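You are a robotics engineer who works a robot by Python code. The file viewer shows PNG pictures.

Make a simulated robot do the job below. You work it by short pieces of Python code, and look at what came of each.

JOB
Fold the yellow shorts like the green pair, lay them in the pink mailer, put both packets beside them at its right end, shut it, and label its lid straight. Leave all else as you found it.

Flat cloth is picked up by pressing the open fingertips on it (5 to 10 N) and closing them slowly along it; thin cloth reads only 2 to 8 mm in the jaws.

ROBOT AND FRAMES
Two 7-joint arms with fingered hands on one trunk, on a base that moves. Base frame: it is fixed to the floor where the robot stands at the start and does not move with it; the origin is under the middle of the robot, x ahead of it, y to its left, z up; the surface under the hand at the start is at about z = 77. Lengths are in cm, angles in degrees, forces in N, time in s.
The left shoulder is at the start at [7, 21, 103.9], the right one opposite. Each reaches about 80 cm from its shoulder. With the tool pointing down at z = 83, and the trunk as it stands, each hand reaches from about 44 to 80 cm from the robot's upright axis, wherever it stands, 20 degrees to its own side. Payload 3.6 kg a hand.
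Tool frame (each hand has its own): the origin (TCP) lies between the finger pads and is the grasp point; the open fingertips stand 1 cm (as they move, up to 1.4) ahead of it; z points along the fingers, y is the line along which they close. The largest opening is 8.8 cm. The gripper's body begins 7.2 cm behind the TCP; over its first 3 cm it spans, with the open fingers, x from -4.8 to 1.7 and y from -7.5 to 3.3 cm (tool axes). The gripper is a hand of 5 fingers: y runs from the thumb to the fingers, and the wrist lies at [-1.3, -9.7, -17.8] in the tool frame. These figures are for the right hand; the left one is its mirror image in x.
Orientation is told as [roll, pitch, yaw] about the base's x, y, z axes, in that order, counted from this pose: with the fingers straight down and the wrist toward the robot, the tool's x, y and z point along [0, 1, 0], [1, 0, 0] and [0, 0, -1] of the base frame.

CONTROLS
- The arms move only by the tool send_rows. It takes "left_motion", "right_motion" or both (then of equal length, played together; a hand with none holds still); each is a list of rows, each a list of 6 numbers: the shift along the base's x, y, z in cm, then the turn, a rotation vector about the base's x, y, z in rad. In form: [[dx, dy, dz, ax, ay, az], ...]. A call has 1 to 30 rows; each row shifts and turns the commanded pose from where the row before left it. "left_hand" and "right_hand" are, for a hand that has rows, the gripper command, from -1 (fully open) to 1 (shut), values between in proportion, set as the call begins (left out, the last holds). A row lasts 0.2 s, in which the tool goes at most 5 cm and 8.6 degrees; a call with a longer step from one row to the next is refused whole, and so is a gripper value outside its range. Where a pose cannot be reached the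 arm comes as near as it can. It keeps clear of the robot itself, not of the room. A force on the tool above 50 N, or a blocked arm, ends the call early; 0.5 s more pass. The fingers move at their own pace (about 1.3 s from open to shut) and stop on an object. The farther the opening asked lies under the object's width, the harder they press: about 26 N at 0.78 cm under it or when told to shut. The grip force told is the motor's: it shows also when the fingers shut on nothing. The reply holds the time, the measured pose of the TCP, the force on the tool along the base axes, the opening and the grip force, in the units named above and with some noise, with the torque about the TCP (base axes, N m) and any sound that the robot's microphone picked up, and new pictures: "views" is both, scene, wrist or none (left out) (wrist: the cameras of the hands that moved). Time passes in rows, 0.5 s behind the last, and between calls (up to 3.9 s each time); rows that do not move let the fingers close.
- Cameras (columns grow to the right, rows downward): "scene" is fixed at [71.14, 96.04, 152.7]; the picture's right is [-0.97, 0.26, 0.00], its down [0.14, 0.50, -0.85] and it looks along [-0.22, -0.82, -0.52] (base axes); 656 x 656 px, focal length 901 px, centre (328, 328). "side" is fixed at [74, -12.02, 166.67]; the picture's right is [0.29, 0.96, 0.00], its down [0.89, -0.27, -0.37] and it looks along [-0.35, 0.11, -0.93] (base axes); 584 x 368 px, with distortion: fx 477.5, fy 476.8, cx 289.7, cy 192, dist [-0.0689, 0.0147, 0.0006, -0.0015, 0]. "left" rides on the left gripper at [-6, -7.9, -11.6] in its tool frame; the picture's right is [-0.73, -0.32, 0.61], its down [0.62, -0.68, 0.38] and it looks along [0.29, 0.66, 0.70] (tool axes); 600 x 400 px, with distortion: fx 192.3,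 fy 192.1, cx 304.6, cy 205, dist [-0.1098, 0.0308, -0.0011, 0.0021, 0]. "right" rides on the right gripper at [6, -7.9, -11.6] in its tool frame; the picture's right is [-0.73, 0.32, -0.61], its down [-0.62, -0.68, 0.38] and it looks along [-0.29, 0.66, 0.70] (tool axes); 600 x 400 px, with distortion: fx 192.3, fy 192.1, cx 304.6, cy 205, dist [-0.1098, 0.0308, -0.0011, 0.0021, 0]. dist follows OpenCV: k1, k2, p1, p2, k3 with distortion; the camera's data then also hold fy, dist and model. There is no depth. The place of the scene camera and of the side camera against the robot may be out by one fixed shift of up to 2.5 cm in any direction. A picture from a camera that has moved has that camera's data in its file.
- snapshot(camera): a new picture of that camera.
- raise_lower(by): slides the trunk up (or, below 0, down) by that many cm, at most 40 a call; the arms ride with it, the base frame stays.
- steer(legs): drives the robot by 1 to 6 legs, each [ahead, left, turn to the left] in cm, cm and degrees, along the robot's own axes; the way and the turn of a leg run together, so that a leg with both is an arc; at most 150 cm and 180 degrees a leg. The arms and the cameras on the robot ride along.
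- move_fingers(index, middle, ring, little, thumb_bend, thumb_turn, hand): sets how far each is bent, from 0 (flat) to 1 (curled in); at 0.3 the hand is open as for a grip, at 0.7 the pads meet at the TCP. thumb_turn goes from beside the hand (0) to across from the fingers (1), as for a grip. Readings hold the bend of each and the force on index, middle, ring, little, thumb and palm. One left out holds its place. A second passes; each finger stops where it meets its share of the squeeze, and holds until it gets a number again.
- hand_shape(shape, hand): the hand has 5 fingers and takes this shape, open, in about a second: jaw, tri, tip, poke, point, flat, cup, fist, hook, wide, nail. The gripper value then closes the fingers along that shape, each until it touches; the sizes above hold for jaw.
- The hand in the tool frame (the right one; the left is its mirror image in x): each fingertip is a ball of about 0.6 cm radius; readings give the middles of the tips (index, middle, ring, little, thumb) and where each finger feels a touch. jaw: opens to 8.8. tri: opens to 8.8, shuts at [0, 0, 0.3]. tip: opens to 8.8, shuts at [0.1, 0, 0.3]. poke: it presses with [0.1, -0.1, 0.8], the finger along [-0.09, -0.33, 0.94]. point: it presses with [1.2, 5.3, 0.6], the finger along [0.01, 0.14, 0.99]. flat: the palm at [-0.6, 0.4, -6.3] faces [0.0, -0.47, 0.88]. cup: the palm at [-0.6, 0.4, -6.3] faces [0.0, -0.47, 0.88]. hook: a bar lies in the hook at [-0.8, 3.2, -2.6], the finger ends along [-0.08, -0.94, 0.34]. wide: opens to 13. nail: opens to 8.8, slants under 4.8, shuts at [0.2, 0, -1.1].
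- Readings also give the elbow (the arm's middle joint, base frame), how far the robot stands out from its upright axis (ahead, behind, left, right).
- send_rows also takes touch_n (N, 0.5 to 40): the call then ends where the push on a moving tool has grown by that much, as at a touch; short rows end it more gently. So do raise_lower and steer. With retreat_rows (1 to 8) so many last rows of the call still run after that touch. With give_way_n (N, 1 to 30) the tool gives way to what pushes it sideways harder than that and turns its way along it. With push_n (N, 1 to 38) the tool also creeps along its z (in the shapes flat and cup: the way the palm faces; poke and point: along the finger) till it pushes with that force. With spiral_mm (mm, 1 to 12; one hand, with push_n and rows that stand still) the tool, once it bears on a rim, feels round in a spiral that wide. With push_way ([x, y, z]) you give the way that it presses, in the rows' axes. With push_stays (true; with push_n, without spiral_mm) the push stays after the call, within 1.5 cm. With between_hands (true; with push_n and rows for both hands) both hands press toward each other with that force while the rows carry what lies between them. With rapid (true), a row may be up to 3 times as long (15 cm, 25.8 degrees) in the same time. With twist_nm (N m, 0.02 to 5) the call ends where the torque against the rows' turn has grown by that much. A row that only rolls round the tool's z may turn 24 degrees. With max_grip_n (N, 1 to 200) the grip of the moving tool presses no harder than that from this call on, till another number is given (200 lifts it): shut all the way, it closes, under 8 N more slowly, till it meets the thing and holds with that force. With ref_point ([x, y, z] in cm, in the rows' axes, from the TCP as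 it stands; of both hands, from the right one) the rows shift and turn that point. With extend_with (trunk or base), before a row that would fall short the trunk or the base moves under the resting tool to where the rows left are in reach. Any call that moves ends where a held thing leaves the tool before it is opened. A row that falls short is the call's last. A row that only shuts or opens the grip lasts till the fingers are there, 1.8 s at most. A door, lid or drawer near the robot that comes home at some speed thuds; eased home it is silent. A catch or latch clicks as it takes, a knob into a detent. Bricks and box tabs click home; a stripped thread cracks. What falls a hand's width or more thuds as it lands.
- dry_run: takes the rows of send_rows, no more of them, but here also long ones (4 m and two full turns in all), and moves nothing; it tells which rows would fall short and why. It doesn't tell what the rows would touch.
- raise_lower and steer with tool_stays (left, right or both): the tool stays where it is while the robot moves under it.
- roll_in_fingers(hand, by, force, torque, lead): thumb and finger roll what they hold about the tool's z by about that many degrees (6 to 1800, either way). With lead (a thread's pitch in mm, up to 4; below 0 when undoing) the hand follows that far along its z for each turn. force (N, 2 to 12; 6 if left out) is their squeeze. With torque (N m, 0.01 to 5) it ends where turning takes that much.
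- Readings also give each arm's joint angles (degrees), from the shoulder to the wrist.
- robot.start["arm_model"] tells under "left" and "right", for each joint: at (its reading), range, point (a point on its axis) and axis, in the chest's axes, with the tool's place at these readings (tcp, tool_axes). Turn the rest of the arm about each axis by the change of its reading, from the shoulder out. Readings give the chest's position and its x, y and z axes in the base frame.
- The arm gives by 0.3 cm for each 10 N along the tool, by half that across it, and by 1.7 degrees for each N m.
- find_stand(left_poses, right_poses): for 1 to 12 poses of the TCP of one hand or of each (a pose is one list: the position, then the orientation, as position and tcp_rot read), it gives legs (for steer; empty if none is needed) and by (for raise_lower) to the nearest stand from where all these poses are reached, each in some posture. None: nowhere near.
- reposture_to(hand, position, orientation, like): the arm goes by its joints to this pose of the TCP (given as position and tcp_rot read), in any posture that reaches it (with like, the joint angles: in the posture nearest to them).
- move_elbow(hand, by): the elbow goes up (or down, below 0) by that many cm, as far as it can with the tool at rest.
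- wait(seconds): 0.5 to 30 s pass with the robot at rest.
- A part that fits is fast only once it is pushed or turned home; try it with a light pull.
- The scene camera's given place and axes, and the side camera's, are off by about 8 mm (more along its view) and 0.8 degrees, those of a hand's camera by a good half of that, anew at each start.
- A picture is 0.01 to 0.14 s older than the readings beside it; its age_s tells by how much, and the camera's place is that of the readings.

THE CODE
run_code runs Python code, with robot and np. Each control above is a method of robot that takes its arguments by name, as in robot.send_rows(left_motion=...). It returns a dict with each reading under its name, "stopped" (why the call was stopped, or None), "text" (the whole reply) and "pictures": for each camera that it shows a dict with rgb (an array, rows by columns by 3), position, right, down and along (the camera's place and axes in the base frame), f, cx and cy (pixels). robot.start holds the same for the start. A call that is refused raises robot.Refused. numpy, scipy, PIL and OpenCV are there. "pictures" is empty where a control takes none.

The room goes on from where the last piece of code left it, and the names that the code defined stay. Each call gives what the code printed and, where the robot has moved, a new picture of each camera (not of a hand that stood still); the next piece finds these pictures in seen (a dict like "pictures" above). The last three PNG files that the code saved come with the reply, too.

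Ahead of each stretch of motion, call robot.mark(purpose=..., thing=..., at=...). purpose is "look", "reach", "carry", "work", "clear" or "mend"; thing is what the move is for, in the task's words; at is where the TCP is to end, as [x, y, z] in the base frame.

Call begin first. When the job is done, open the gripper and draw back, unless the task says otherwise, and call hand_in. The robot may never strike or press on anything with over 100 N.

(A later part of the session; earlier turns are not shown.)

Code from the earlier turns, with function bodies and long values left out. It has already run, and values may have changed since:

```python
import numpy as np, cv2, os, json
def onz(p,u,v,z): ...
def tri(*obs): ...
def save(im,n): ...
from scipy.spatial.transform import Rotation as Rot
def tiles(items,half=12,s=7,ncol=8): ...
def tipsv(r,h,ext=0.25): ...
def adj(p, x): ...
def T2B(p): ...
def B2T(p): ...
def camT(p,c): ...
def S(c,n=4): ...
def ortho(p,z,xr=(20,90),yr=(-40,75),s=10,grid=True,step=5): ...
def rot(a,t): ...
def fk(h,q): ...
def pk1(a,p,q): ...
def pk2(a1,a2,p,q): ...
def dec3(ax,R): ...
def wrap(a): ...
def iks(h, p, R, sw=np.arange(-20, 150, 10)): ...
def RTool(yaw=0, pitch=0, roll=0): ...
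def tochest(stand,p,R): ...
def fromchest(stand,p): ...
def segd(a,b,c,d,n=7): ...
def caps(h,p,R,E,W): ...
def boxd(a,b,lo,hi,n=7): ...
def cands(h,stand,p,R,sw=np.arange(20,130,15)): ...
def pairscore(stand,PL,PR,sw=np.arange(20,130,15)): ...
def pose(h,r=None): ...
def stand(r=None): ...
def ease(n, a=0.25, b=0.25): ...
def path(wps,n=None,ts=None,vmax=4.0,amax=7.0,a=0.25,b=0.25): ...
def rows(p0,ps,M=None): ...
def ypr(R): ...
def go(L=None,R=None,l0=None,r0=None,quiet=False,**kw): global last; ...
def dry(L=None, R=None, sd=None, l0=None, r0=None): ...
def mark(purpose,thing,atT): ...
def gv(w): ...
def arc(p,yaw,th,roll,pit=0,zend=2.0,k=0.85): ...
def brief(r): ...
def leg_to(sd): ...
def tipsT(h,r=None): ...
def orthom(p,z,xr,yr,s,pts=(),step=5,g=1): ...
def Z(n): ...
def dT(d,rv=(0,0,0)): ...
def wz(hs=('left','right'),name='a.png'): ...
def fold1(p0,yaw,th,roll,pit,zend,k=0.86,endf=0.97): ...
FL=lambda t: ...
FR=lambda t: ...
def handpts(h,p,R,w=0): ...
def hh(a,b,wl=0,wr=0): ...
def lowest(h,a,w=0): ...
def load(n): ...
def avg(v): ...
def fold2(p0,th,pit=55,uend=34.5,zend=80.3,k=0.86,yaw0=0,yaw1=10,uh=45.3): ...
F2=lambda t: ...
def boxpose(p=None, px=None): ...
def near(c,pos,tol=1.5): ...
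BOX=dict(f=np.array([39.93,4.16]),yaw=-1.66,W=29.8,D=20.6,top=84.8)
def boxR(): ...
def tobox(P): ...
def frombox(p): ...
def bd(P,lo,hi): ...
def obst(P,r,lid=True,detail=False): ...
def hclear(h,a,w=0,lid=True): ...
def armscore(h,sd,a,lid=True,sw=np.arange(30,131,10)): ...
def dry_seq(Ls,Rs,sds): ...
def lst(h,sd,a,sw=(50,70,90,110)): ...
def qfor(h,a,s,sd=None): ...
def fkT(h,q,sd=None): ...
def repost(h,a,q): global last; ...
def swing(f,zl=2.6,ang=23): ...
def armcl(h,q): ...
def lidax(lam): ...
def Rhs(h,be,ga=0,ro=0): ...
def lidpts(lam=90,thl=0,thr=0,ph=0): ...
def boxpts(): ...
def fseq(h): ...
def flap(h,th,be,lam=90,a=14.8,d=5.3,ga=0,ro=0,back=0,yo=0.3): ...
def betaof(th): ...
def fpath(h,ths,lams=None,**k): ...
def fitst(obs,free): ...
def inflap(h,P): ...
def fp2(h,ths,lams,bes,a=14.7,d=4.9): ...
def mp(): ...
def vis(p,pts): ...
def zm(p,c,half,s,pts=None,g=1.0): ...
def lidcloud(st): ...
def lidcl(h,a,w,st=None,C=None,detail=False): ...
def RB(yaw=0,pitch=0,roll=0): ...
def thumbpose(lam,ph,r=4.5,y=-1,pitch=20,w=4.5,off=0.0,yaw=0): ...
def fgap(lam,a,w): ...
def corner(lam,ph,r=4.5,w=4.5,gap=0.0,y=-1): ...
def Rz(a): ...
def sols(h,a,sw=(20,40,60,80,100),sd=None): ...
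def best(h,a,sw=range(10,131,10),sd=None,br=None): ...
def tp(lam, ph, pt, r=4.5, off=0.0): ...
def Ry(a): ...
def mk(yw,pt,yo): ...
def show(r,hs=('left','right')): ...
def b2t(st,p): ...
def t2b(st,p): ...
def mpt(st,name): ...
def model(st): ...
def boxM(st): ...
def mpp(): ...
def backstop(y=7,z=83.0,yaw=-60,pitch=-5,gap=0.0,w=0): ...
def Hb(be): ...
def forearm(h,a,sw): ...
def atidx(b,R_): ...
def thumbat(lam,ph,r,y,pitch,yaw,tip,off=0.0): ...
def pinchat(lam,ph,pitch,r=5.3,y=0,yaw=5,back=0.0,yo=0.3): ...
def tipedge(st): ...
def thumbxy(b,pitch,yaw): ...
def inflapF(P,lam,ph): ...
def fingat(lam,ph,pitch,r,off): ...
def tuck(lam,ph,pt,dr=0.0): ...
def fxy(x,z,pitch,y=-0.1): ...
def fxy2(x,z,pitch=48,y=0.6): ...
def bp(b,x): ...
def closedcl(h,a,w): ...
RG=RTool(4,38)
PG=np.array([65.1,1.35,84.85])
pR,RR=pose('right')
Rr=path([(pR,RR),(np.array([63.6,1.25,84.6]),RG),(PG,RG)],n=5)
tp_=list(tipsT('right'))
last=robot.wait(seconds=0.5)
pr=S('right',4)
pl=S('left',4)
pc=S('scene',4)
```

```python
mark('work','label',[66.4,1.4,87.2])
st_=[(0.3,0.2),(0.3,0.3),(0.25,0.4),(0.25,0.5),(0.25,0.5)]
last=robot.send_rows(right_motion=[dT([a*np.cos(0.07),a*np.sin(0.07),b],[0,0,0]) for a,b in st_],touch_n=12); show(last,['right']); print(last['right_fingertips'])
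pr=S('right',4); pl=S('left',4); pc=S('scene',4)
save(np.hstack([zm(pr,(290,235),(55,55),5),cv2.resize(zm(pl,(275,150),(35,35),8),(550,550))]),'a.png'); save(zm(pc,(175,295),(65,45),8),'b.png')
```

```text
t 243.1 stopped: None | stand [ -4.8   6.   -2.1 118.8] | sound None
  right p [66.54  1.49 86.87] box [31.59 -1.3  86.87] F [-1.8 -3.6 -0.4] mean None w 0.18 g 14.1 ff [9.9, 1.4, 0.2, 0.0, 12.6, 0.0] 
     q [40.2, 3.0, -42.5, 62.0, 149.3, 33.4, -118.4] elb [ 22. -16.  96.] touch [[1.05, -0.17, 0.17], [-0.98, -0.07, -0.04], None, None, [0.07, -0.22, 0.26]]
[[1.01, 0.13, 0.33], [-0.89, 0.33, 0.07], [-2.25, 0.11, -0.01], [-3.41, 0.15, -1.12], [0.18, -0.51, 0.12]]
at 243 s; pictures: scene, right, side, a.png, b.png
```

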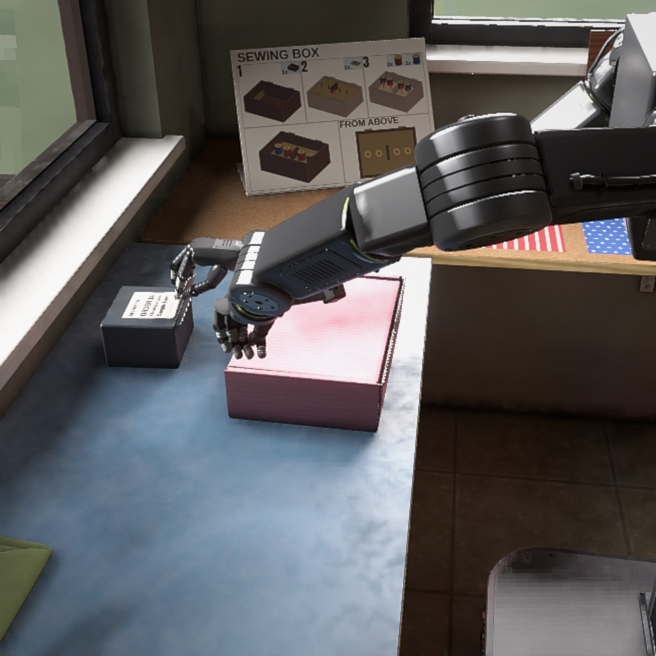

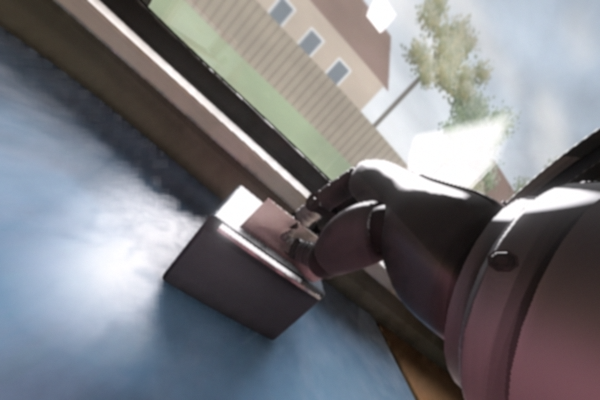

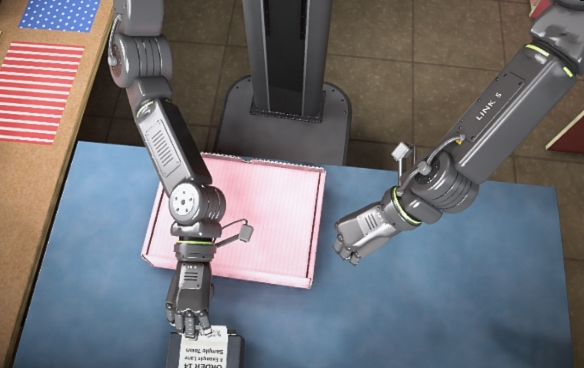

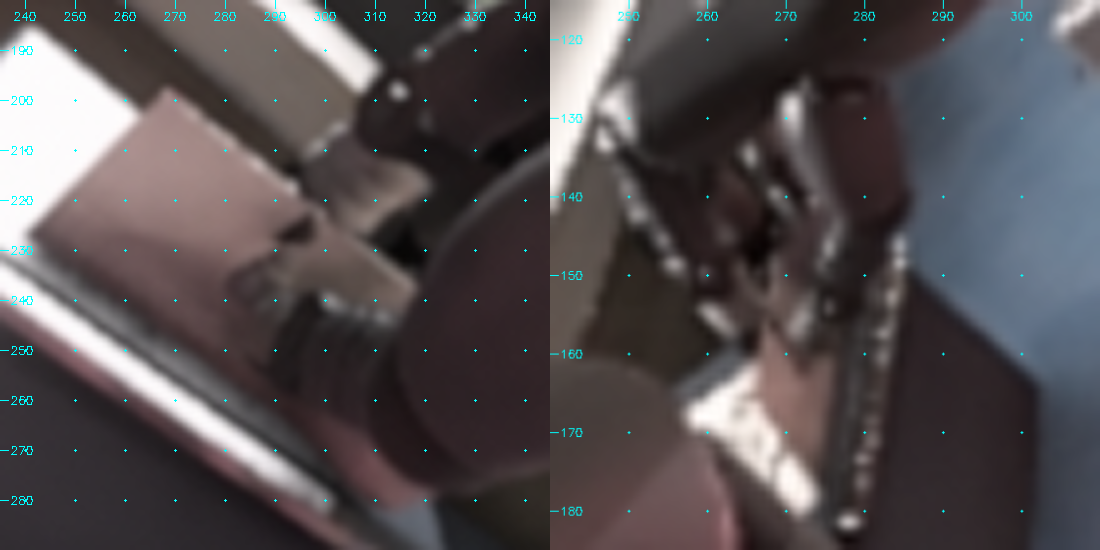

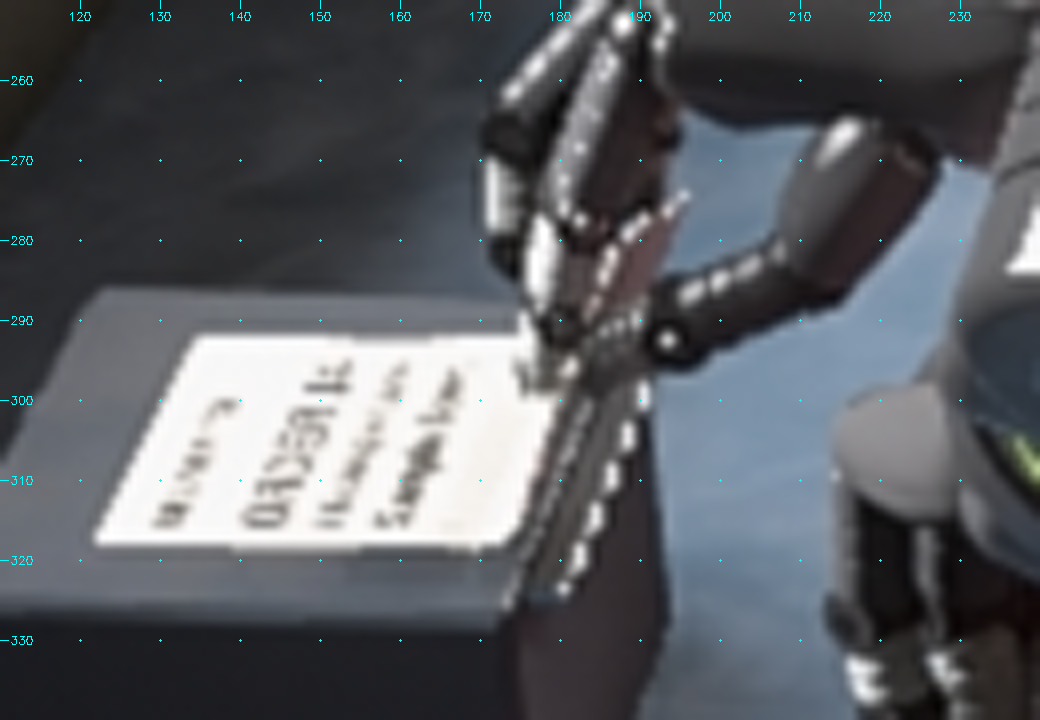

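```python
mark('work','label',[68.6,1.5,90.9])
st_=[(0.25,0.45)]+[(0.38,0.7)]*5
last=robot.send_rows(right_motion=[dT([a*np.cos(0.07),a*np.sin(0.07)-0.03,b],[0,0,0]) for a,b in st_],touch_n=8); show(last,['right']); print(last['right_fingertips'])
pr=S('right',4); pl=S('left',4); pc=S('scene',4)
save(np.hstack([zm(pr,(280,250),(70,70),4),cv2.resize(zm(pl,(265,145),(40,40),7),(560,560))]),'a.png'); save(zm(pc,(170,285),(70,55),7),'b.png')
```

```text
t 245.4 stopped: None | stand [ -4.7   6.2  -2.1 118.8] | sound None
  right p [68.57  1.49 90.86] box [33.62 -1.23 90.86] F [ 0.1  0.3 -0.2] mean None w 0.1 g 14.1 ff [6.4, 3.5, 0.0, 0.1, 10.4, 0.0] 
     q [45.7, 3.1, -43.3, 61.2, 156.9, 35.6, -123.1] elb [ 24. -16.  99.] touch [[0.67, -0.18, 0.23], [-1.02, -0.08, -0.08], None, None, [0.0, -0.3, 0.15]]
[[0.61, 0.1, 0.32], [-1.03, 0.36, 0.12], [-2.28, 0.23, -0.08], [-3.41, 0.15, -1.12], [-0.02, -0.63, 0.2]]
at 245 s; pictures: scene, right, side, a.png, b.png
```

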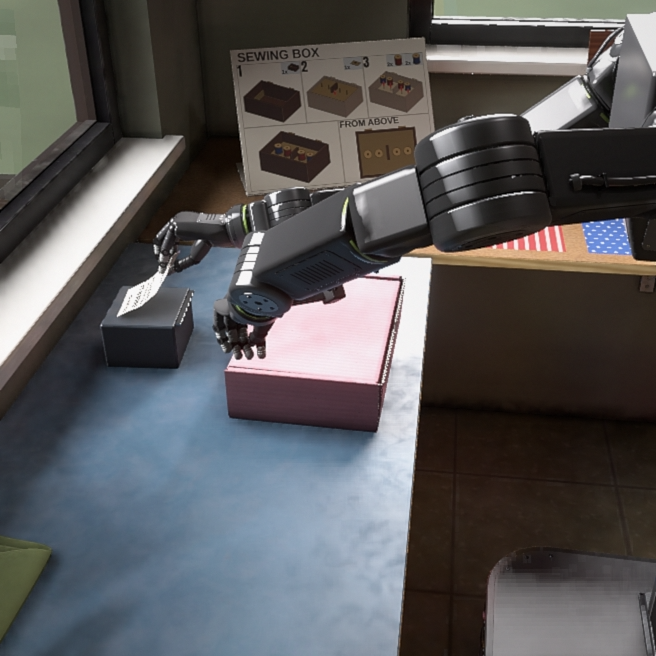

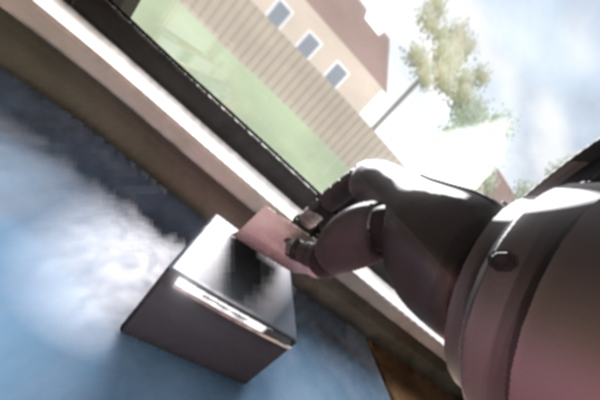

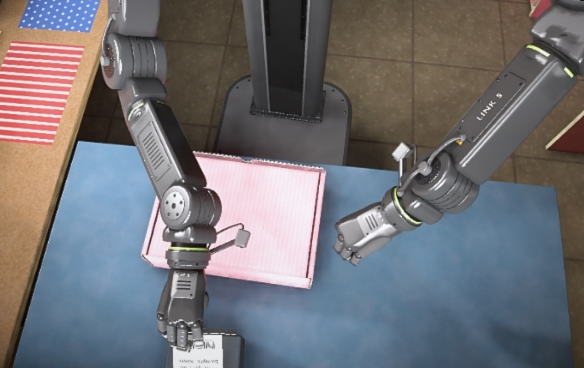

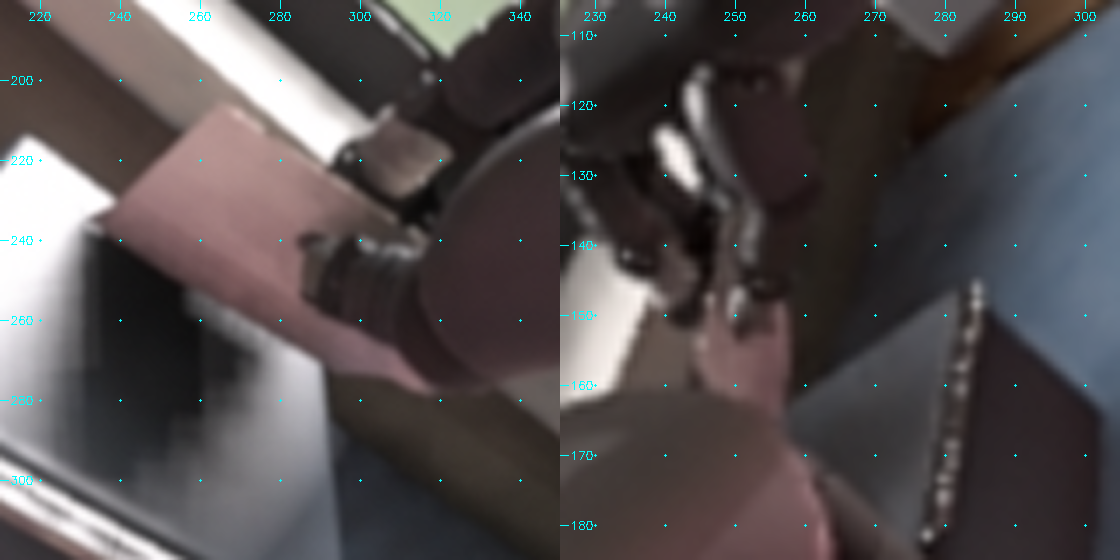

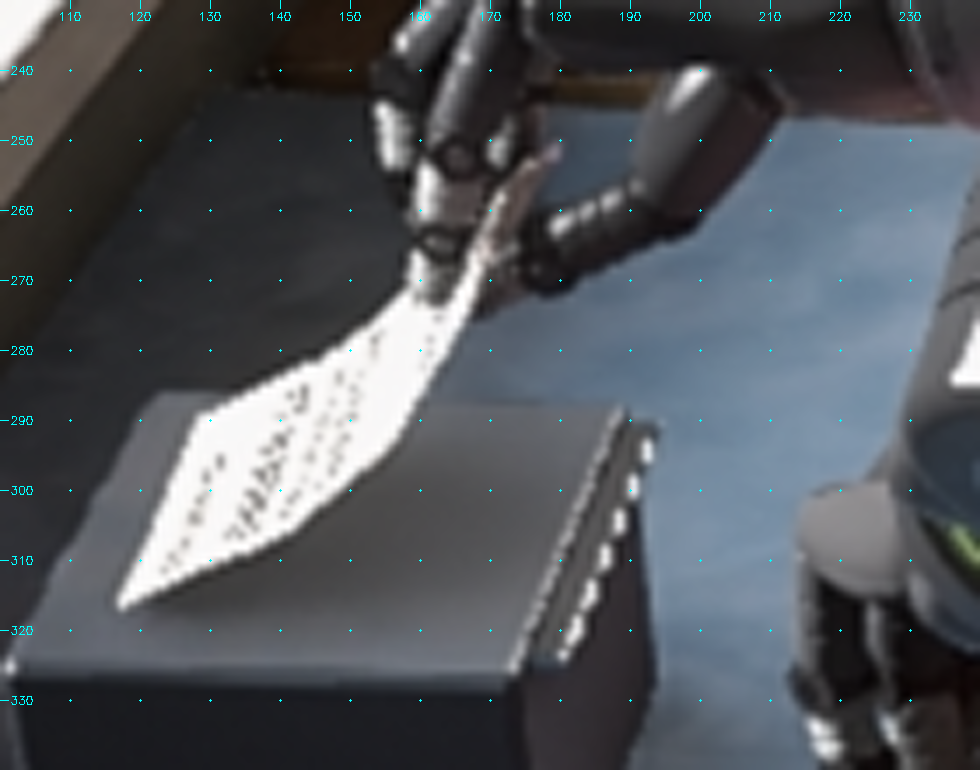

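```python
pR,RR=pose('right'); HV=(frombox([8.0,0,94.3]),RB(0,58))
w=[(pR,RR),(np.array([67.8,1.55,93.6]),RTool(4,45)),(np.array([61,2.1,95.2]),RTool(2,54)),HV]
Rr=path(w,n=14,ts=[0,1.5,3.5,8.5])
d=brief(dry(None,Rr+[(frombox([5.8,0,87]),RB(0,56))])); print(d,min(hh(pose('left'),a,0,0) for a in Rr))
if 'every row' in d:
    mark('carry','label',frombox([5.8,0,87])); go(None,Rr); print(last['right_fingertips'])
    ps=S('side',6); pc=S('scene',6); pl=S('left',6); pr=S('right',6)
    save(zm(ps,(235,215),(100,80),5,pts=boxpts()),'a.png'); save(zm(pl,(390,110),(120,100),4.5,pts=boxpts()),'b.png')
```

```text
every row is in reach 10.1
t 248.7 stopped: None | stand [ -4.9   6.2  -2.1 118.6] | sound None
  right p [43.18  3.74 94.47] box [8.160e+00 9.000e-02 9.447e+01] F [ 0.4  0.2 -0.3] mean None w 0.14 g 13.7 ff [7.2, 2.9, 0.0, 0.0, 10.4, 0.1] 
     q [7.3, 13.0, -53.5, 116.6, 111.0, 58.5, -110.3] elb [  6. -20.  89.] touch [[0.49, -0.26, 0.11], [-1.03, -0.16, 0.04], None, None, [0.02, -0.25, 0.15]]
[[0.53, 0.03, 0.16], [-1.04, 0.2, 0.0], [-2.28, 0.23, -0.08], [-3.41, 0.15, -1.12], [-0.03, -0.73, 0.14]]
at 249 s; pictures: scene, right, side, a.png, b.png
```

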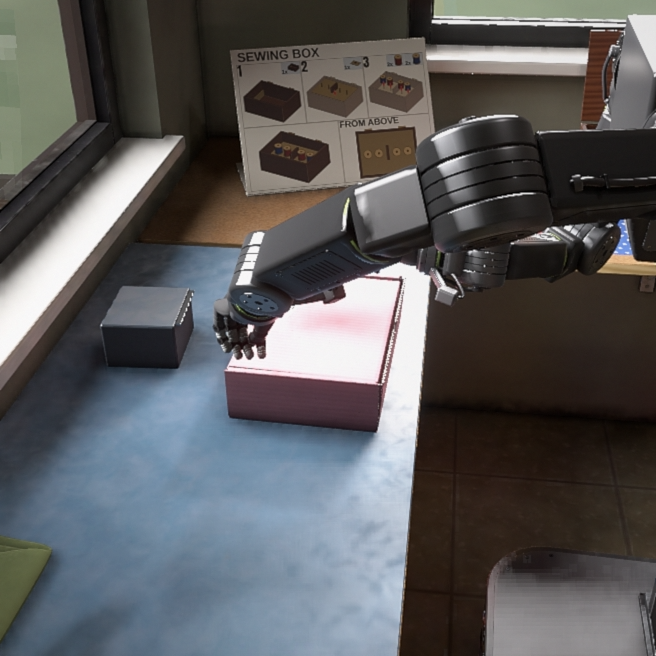

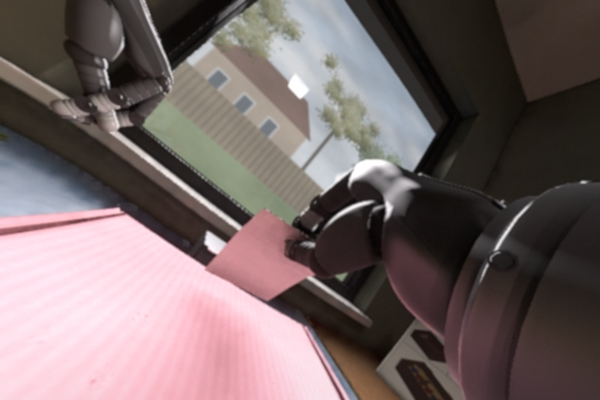

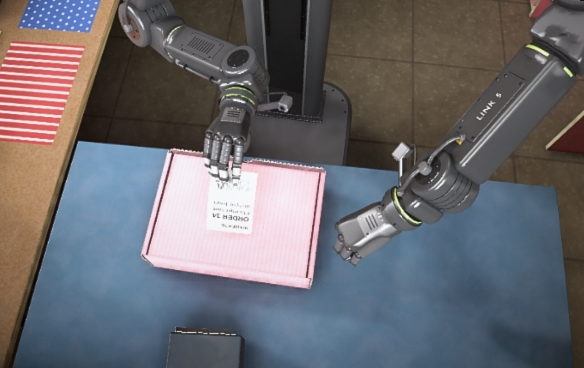

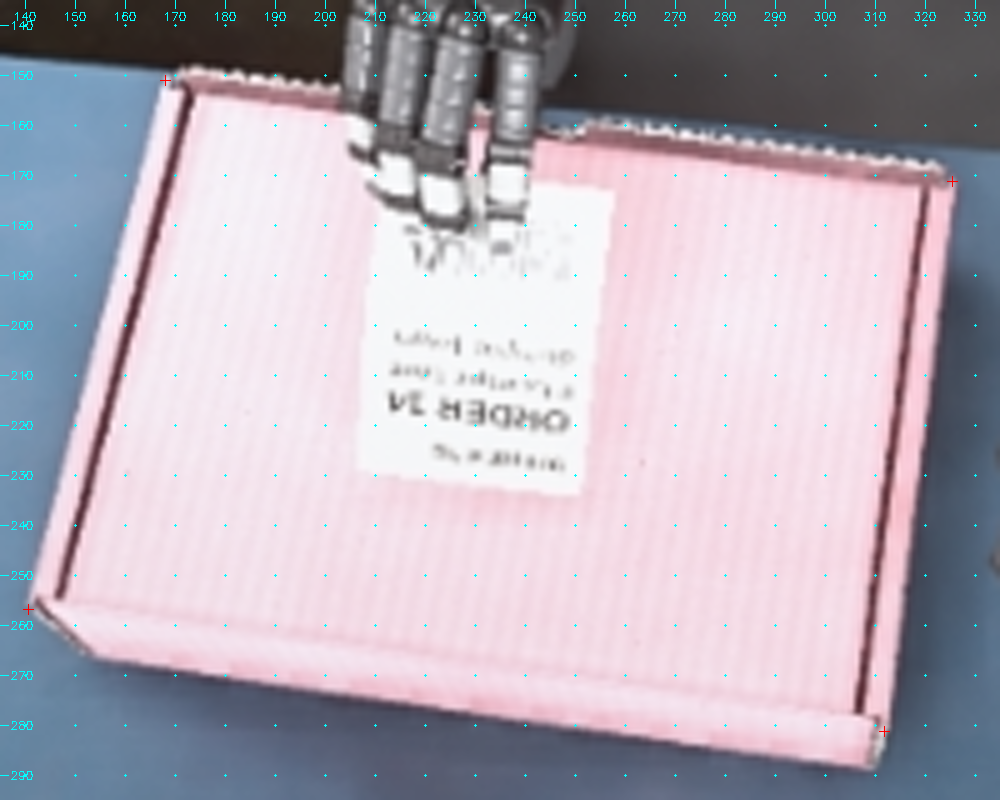

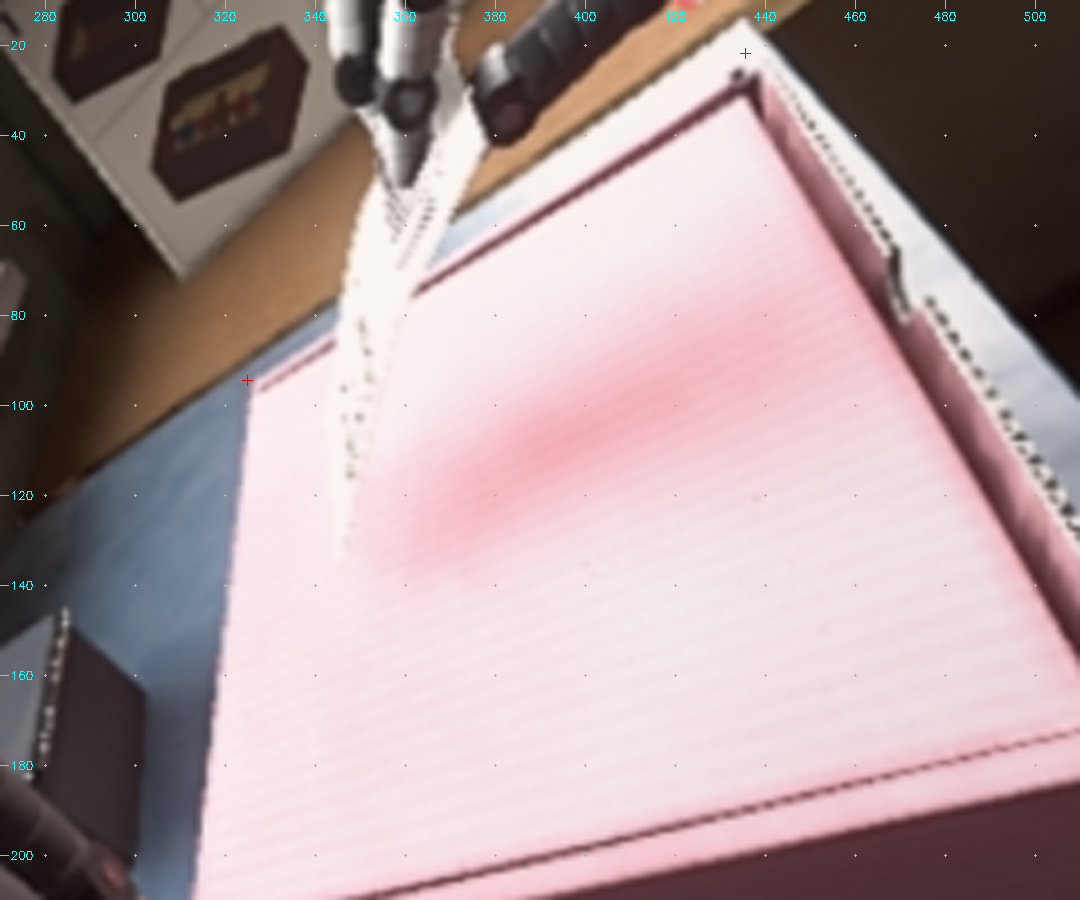

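```python
save(zm(pr,(265,255),(70,60),8,g=1.0),'a.png')
A_=[tri((ps,250.5,234),(pr,206,268),(pl,346,135)),tri((ps,206.5,228.5),(pr,268,301)),tri((ps,258,173),(pr,265,209))]
for a in A_: print(np.round(a[0],2),np.round(tobox(a[0])[0],2),a[1])
im=orthom(ps,84.7,(31,59),(-14,22),28,[frombox([x,y,84.7]) for x in (0.3,20.3) for y in (-13.75,13.75)]); save(im,'b.png')
# lid side gaps (dark lines) in the side picture
g=ps['rgb'].astype(float).sum(2)
for nm,x0,x1,y0,y1 in (('right',172,147.3,155,252),('left',320.3,307.3,175,275)):
    P=[]
    for y in range(y0+3,y1-2,3):
        xc=x0+(x1-x0)*(y+.5-y0)/(y1-y0); xs=np.arange(int(xc)-3,int(xc)+4); v=g[y,xs]; wgt=np.clip(np.percentile(v,70)-v,0,None)**2
        P.append(onz(ps,(wgt*(xs+.5)).sum()/wgt.sum(),y+.5,84.6))
    P=np.array(P); c=np.polyfit(P[:,0],P[:,1],1); print(nm,np.degrees(np.arctan(c[0])),np.polyval(c,45))
```

```text
[49.56  6.94 86.91] [14.42  3.52 86.91] [0.04, 0.24, 0.26]
[49.57 -0.62 87.51] [14.71 -4.04 87.51] [0.03, 0.03]
[41.58  7.57 94.82] [ 6.42  3.86 94.82] [0.09, 0.09]
right -2.396418389161731 -10.365507439521693
left -2.089300409814164 17.55480950068051
at 249 s; pictures: a.png, b.png
```

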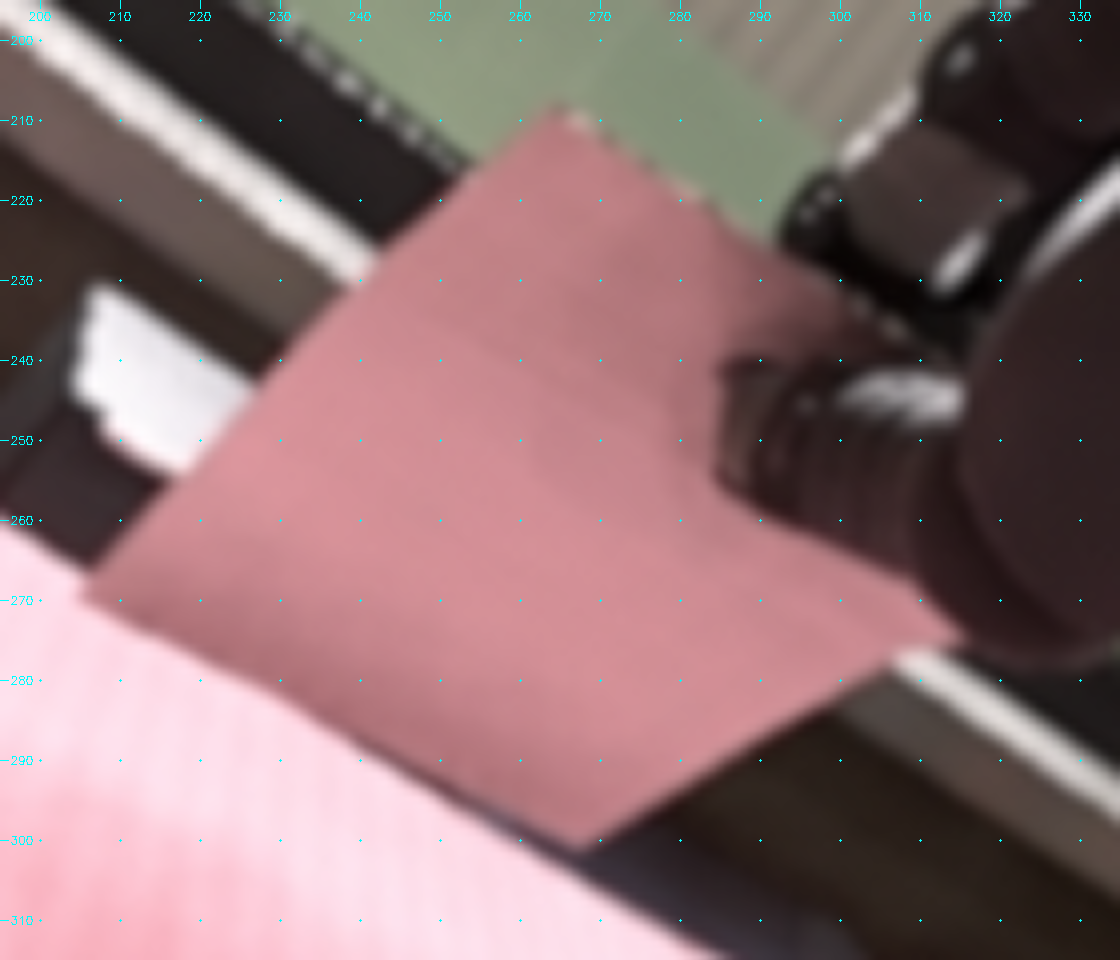

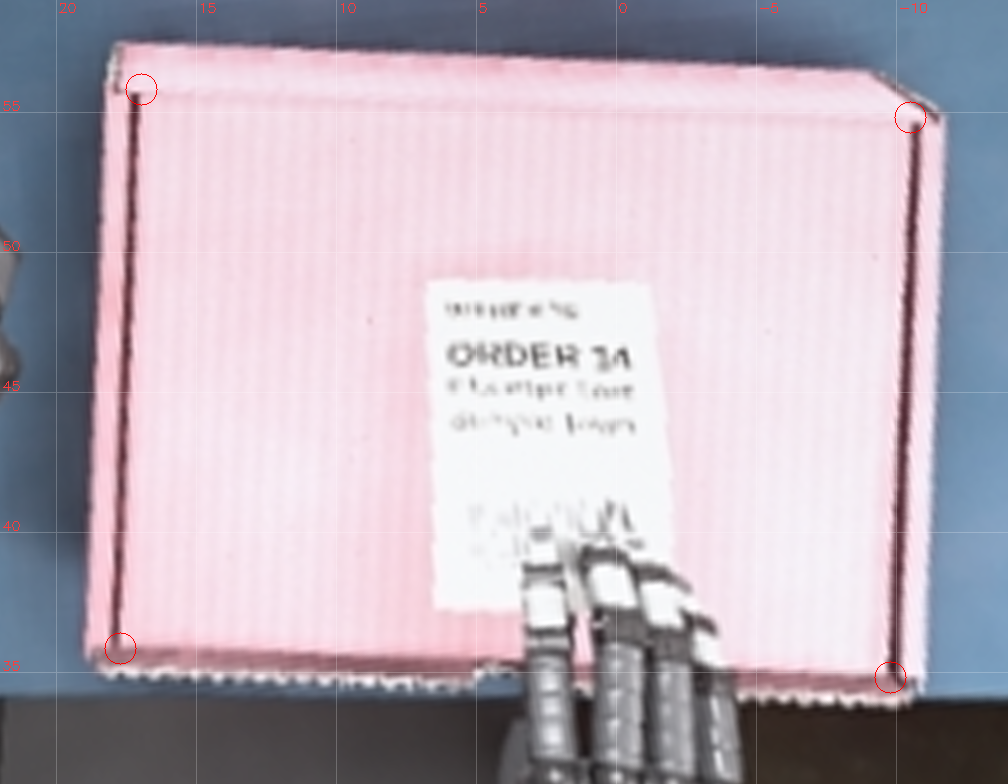

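```python
BOX['yaw']=-2.25; BOX['f']=np.array([35.02,3.98])
pR,RR=pose('right'); wv=A_[0][0]-A_[1][0]; wv/=np.linalg.norm(wv); yb=boxR()@[0,1,0]
ax_=np.cross(wv,yb); Rc=Rot.from_rotvec(ax_/np.linalg.norm(ax_)*np.arcsin(np.linalg.norm(ax_))*0.9).as_matrix(); RL_=Rc@RR
far=(A_[0][0]+A_[1][0])/2; ft=RR.T@(far-pR); print(np.round(ft,2),np.degrees(Rot.from_matrix(Rc).as_rotvec()))
P1=frombox([15.9,0,85.35])-RL_@ft; print(tobox(P1))
Rr=path([(pR,RR),(P1,RL_)],n=4)
mark('carry','label',frombox([6.5,0,86.6])); go(None,Rr); cmd=Rr[-1]
ps=S('side',8); pl=S('left',6); pr=S('right',8)
save(zm(ps,(232,212),(45,45),10),'a.png'); save(zm(pr,(265,255),(70,60),8,g=1.0),'b.png')
```

```text
[-0.36 -2.72  9.29] [ 4.06045337 -0.15953565 -2.10123078]
[[9.50148983e+00 4.49778907e-02 9.26246338e+01]]
t 250.2 stopped: None | stand [ -4.9   6.2  -2.1 118.6] | sound None
  right p [44.53  3.5  92.59] box [ 9.52 -0.1  92.59] F [1.1 0.2 0. ] mean None w 0.24 g 14.3 ff [6.9, 2.9, 0.0, 0.0, 10.3, 0.0] 
     q [7.3, 11.4, -52.4, 110.9, 107.2, 58.0, -101.3] elb [  7. -19.  89.] touch [[0.53, -0.37, 0.21], [-0.97, -0.22, -0.02], None, None, [-0.01, -0.4, 0.24]]
at 250 s; pictures: scene, right, side, a.png, b.png
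```

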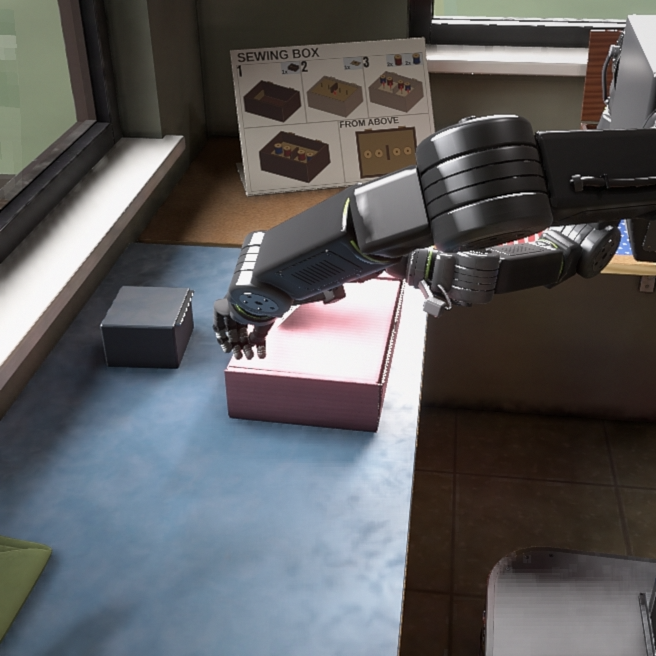

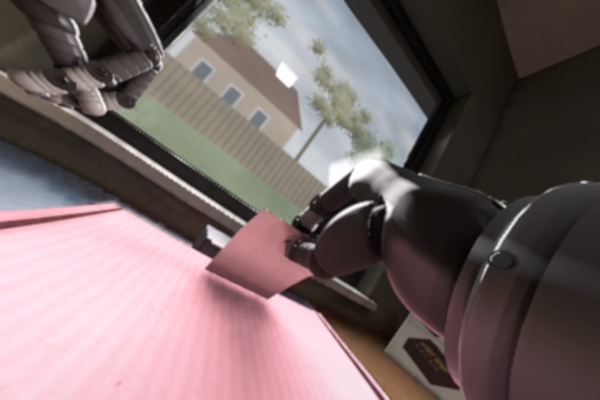

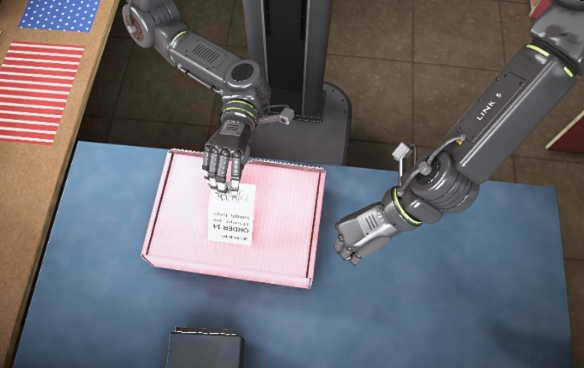

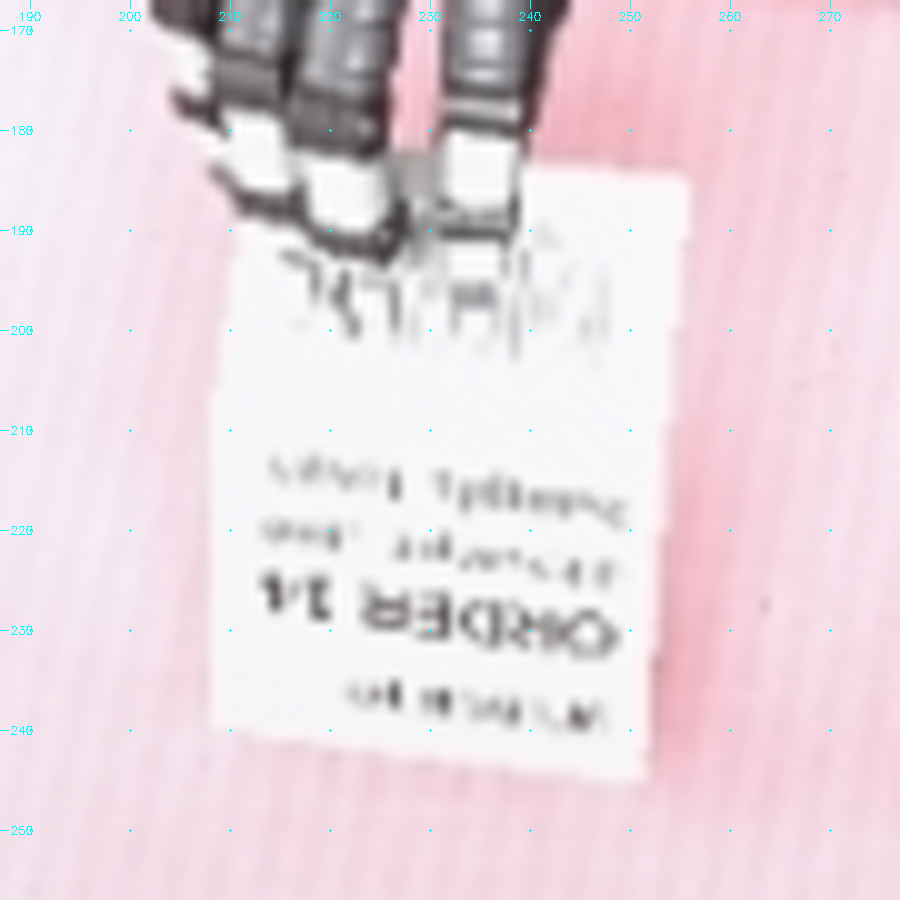

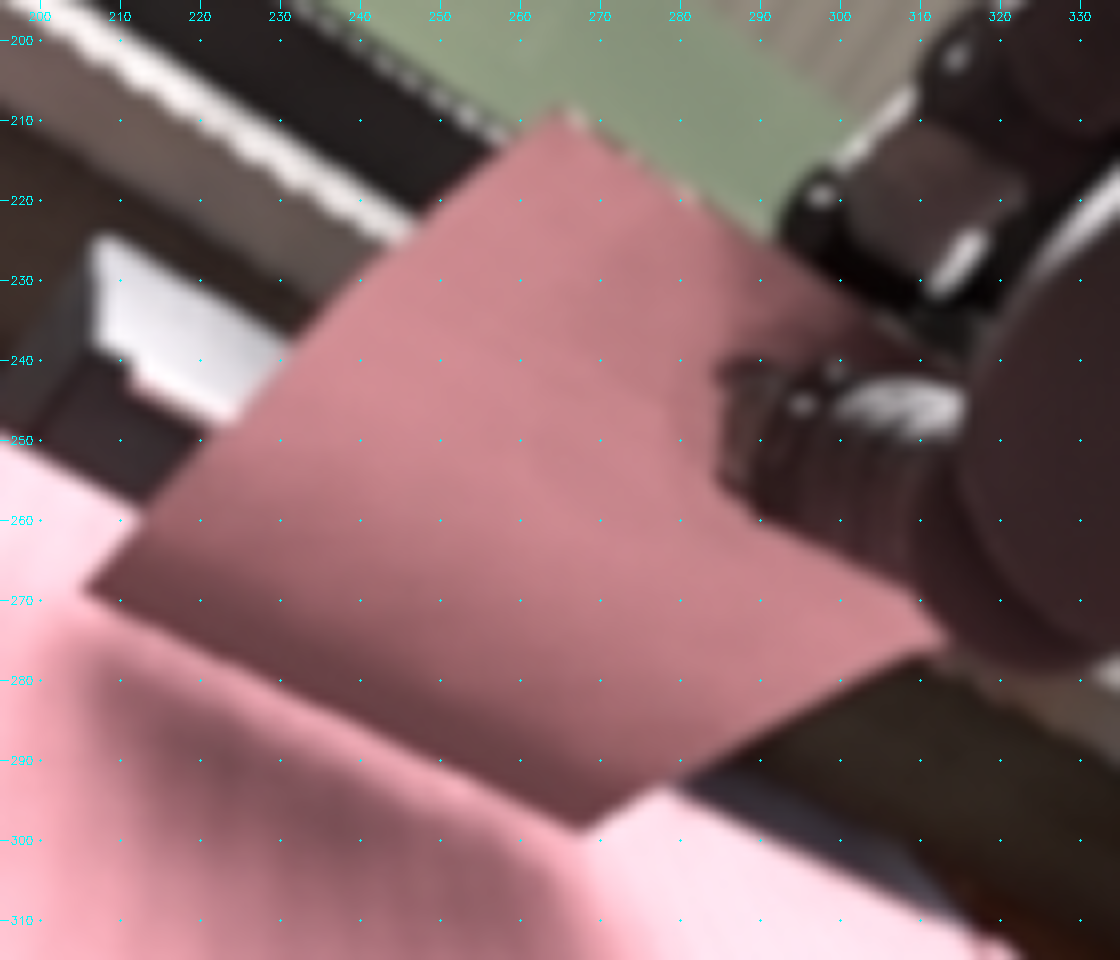

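```python
A_=[tri((ps,251.8,245.2),(pr,205.2,269)),tri((ps,207.7,239.8),(pr,267.3,299.6)),tri((ps,256.2,184.7),(pr,264.8,208))]
for a in A_: print(np.round(tobox(a[0])[0],2),a[1])
wv=tobox(A_[0][0])[0]-tobox(A_[1][0])[0]; print('yaw',np.degrees(np.arctan2(-wv[0],wv[1])),'roll',np.degrees(np.arctan2(wv[2],wv[1])))
e=tobox(A_[0][0])[0]-tobox(A_[2][0])[0]; print(e,np.degrees(np.arcsin(e[1]/np.linalg.norm(e))))
```

```text
[15.94  3.77 85.32] [0.11, 0.11]
[16.11 -3.81 85.31] [0.05, 0.05]
[ 7.82  3.77 93.14] [0.0, 0.0]
yaw 1.3430602872208648 roll 0.0590955145878618
[ 8.11631554e+00 -2.08175494e-03 -7.82833932e+00] -0.010577457387382036
at 250 s; pictures: none, as the robot has not moved
```

```python
pR,RR=cmd; Rf=Ry(-3)@Rz(-0.6)@RR; Rm=Rz(-0.6)@RR
w=[cmd,(frombox([9.35,0,91.8]),Rm),(frombox([8.0,0,89.4]),Ry(-1)@Rm),(frombox([6.6,0,86.6]),Rf)]
Rr=path(w,n=11,ts=[0,1.5,4.3,7.3])
pL,RL=pose('left'); LT=np.array(last['left_fingertips']); RLp=RB(-62,3); lm=LT[1]
def lat(x,y,z): return frombox([x,y,z])-RLp@lm,RLp
L=path([(pL,RL),lat(15.5,11,91.5),lat(14.3,2.5,89.5),lat(14,0.3,87.2)],n=11,ts=[0,3,6,7.5])
print([hh(a,b,0,0) for a,b in zip(L,Rr)],closedcl('right',Rr[-1],0),np.round(tobox(L[-1][0]+LT@RLp.T),1).tolist())
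d=brief(dry(L+[lat(14,0.3,85.2)],Rr+[Rr[-1]])); print(d)
if 'every row' in d:
    mark('carry','label',Rr[-1][0]); go(L,Rr,r0=cmd); cmd=Rr[-1]
    ps=S('side',6); pl=S('left',6); pr=S('right',6)
    save(zm(ps,(235,212),(60,55),8),'a.png'); save(zm(pr,(260,240),(110,80),5,g=1.0),'b.png')
```

```text
[15.1, 13.6, 11.3, 9.3, 7.6, 6.1, 4.5, 4.0, 4.0, 3.8, 3.7] (-0.17, 21) [[12.6, -0.1, 87.2], [14.0, 0.3, 87.2], [15.2, 0.5, 87.2], [16.6, 1.0, 88.3], [14.2, -1.7, 88.0]]
every row is in reach
t 252.9 stopped: None | stand [ -4.9   6.   -2.1 118.7] | sound None
  left p [48.3   3.11 87.26] box [13.3  -0.35 87.26] F [-0.5  0.6  0.5] mean None w 0.01 g 25.2 ff [0.1, 0.0, 0.0, 0.0, 0.0, 0.0] 
     q [106.6, 11.5, -143.2, 89.8, -31.0, 3.6, 143.7] elb [ 33.  30. 125.] touch None
  right p [41.55  3.67 86.53] box [ 6.540e+00 -6.000e-02  8.653e+01] F [0.9 0.6 0.6] mean None w 0.0 g 13.9 ff [7.3, 3.9, 0.2, 0.0, 10.6, 0.1] 
     q [2.3, 12.1, -54.8, 105.5, 100.4, 59.4, -92.5] elb [  4. -19.  88.] touch [[0.44, -0.44, 0.38], [-0.99, -0.24, 0.16], None, None, [0.01, -0.44, 0.2]]
at 253 s; pictures: scene, right, left, side, a.png, b.png
```

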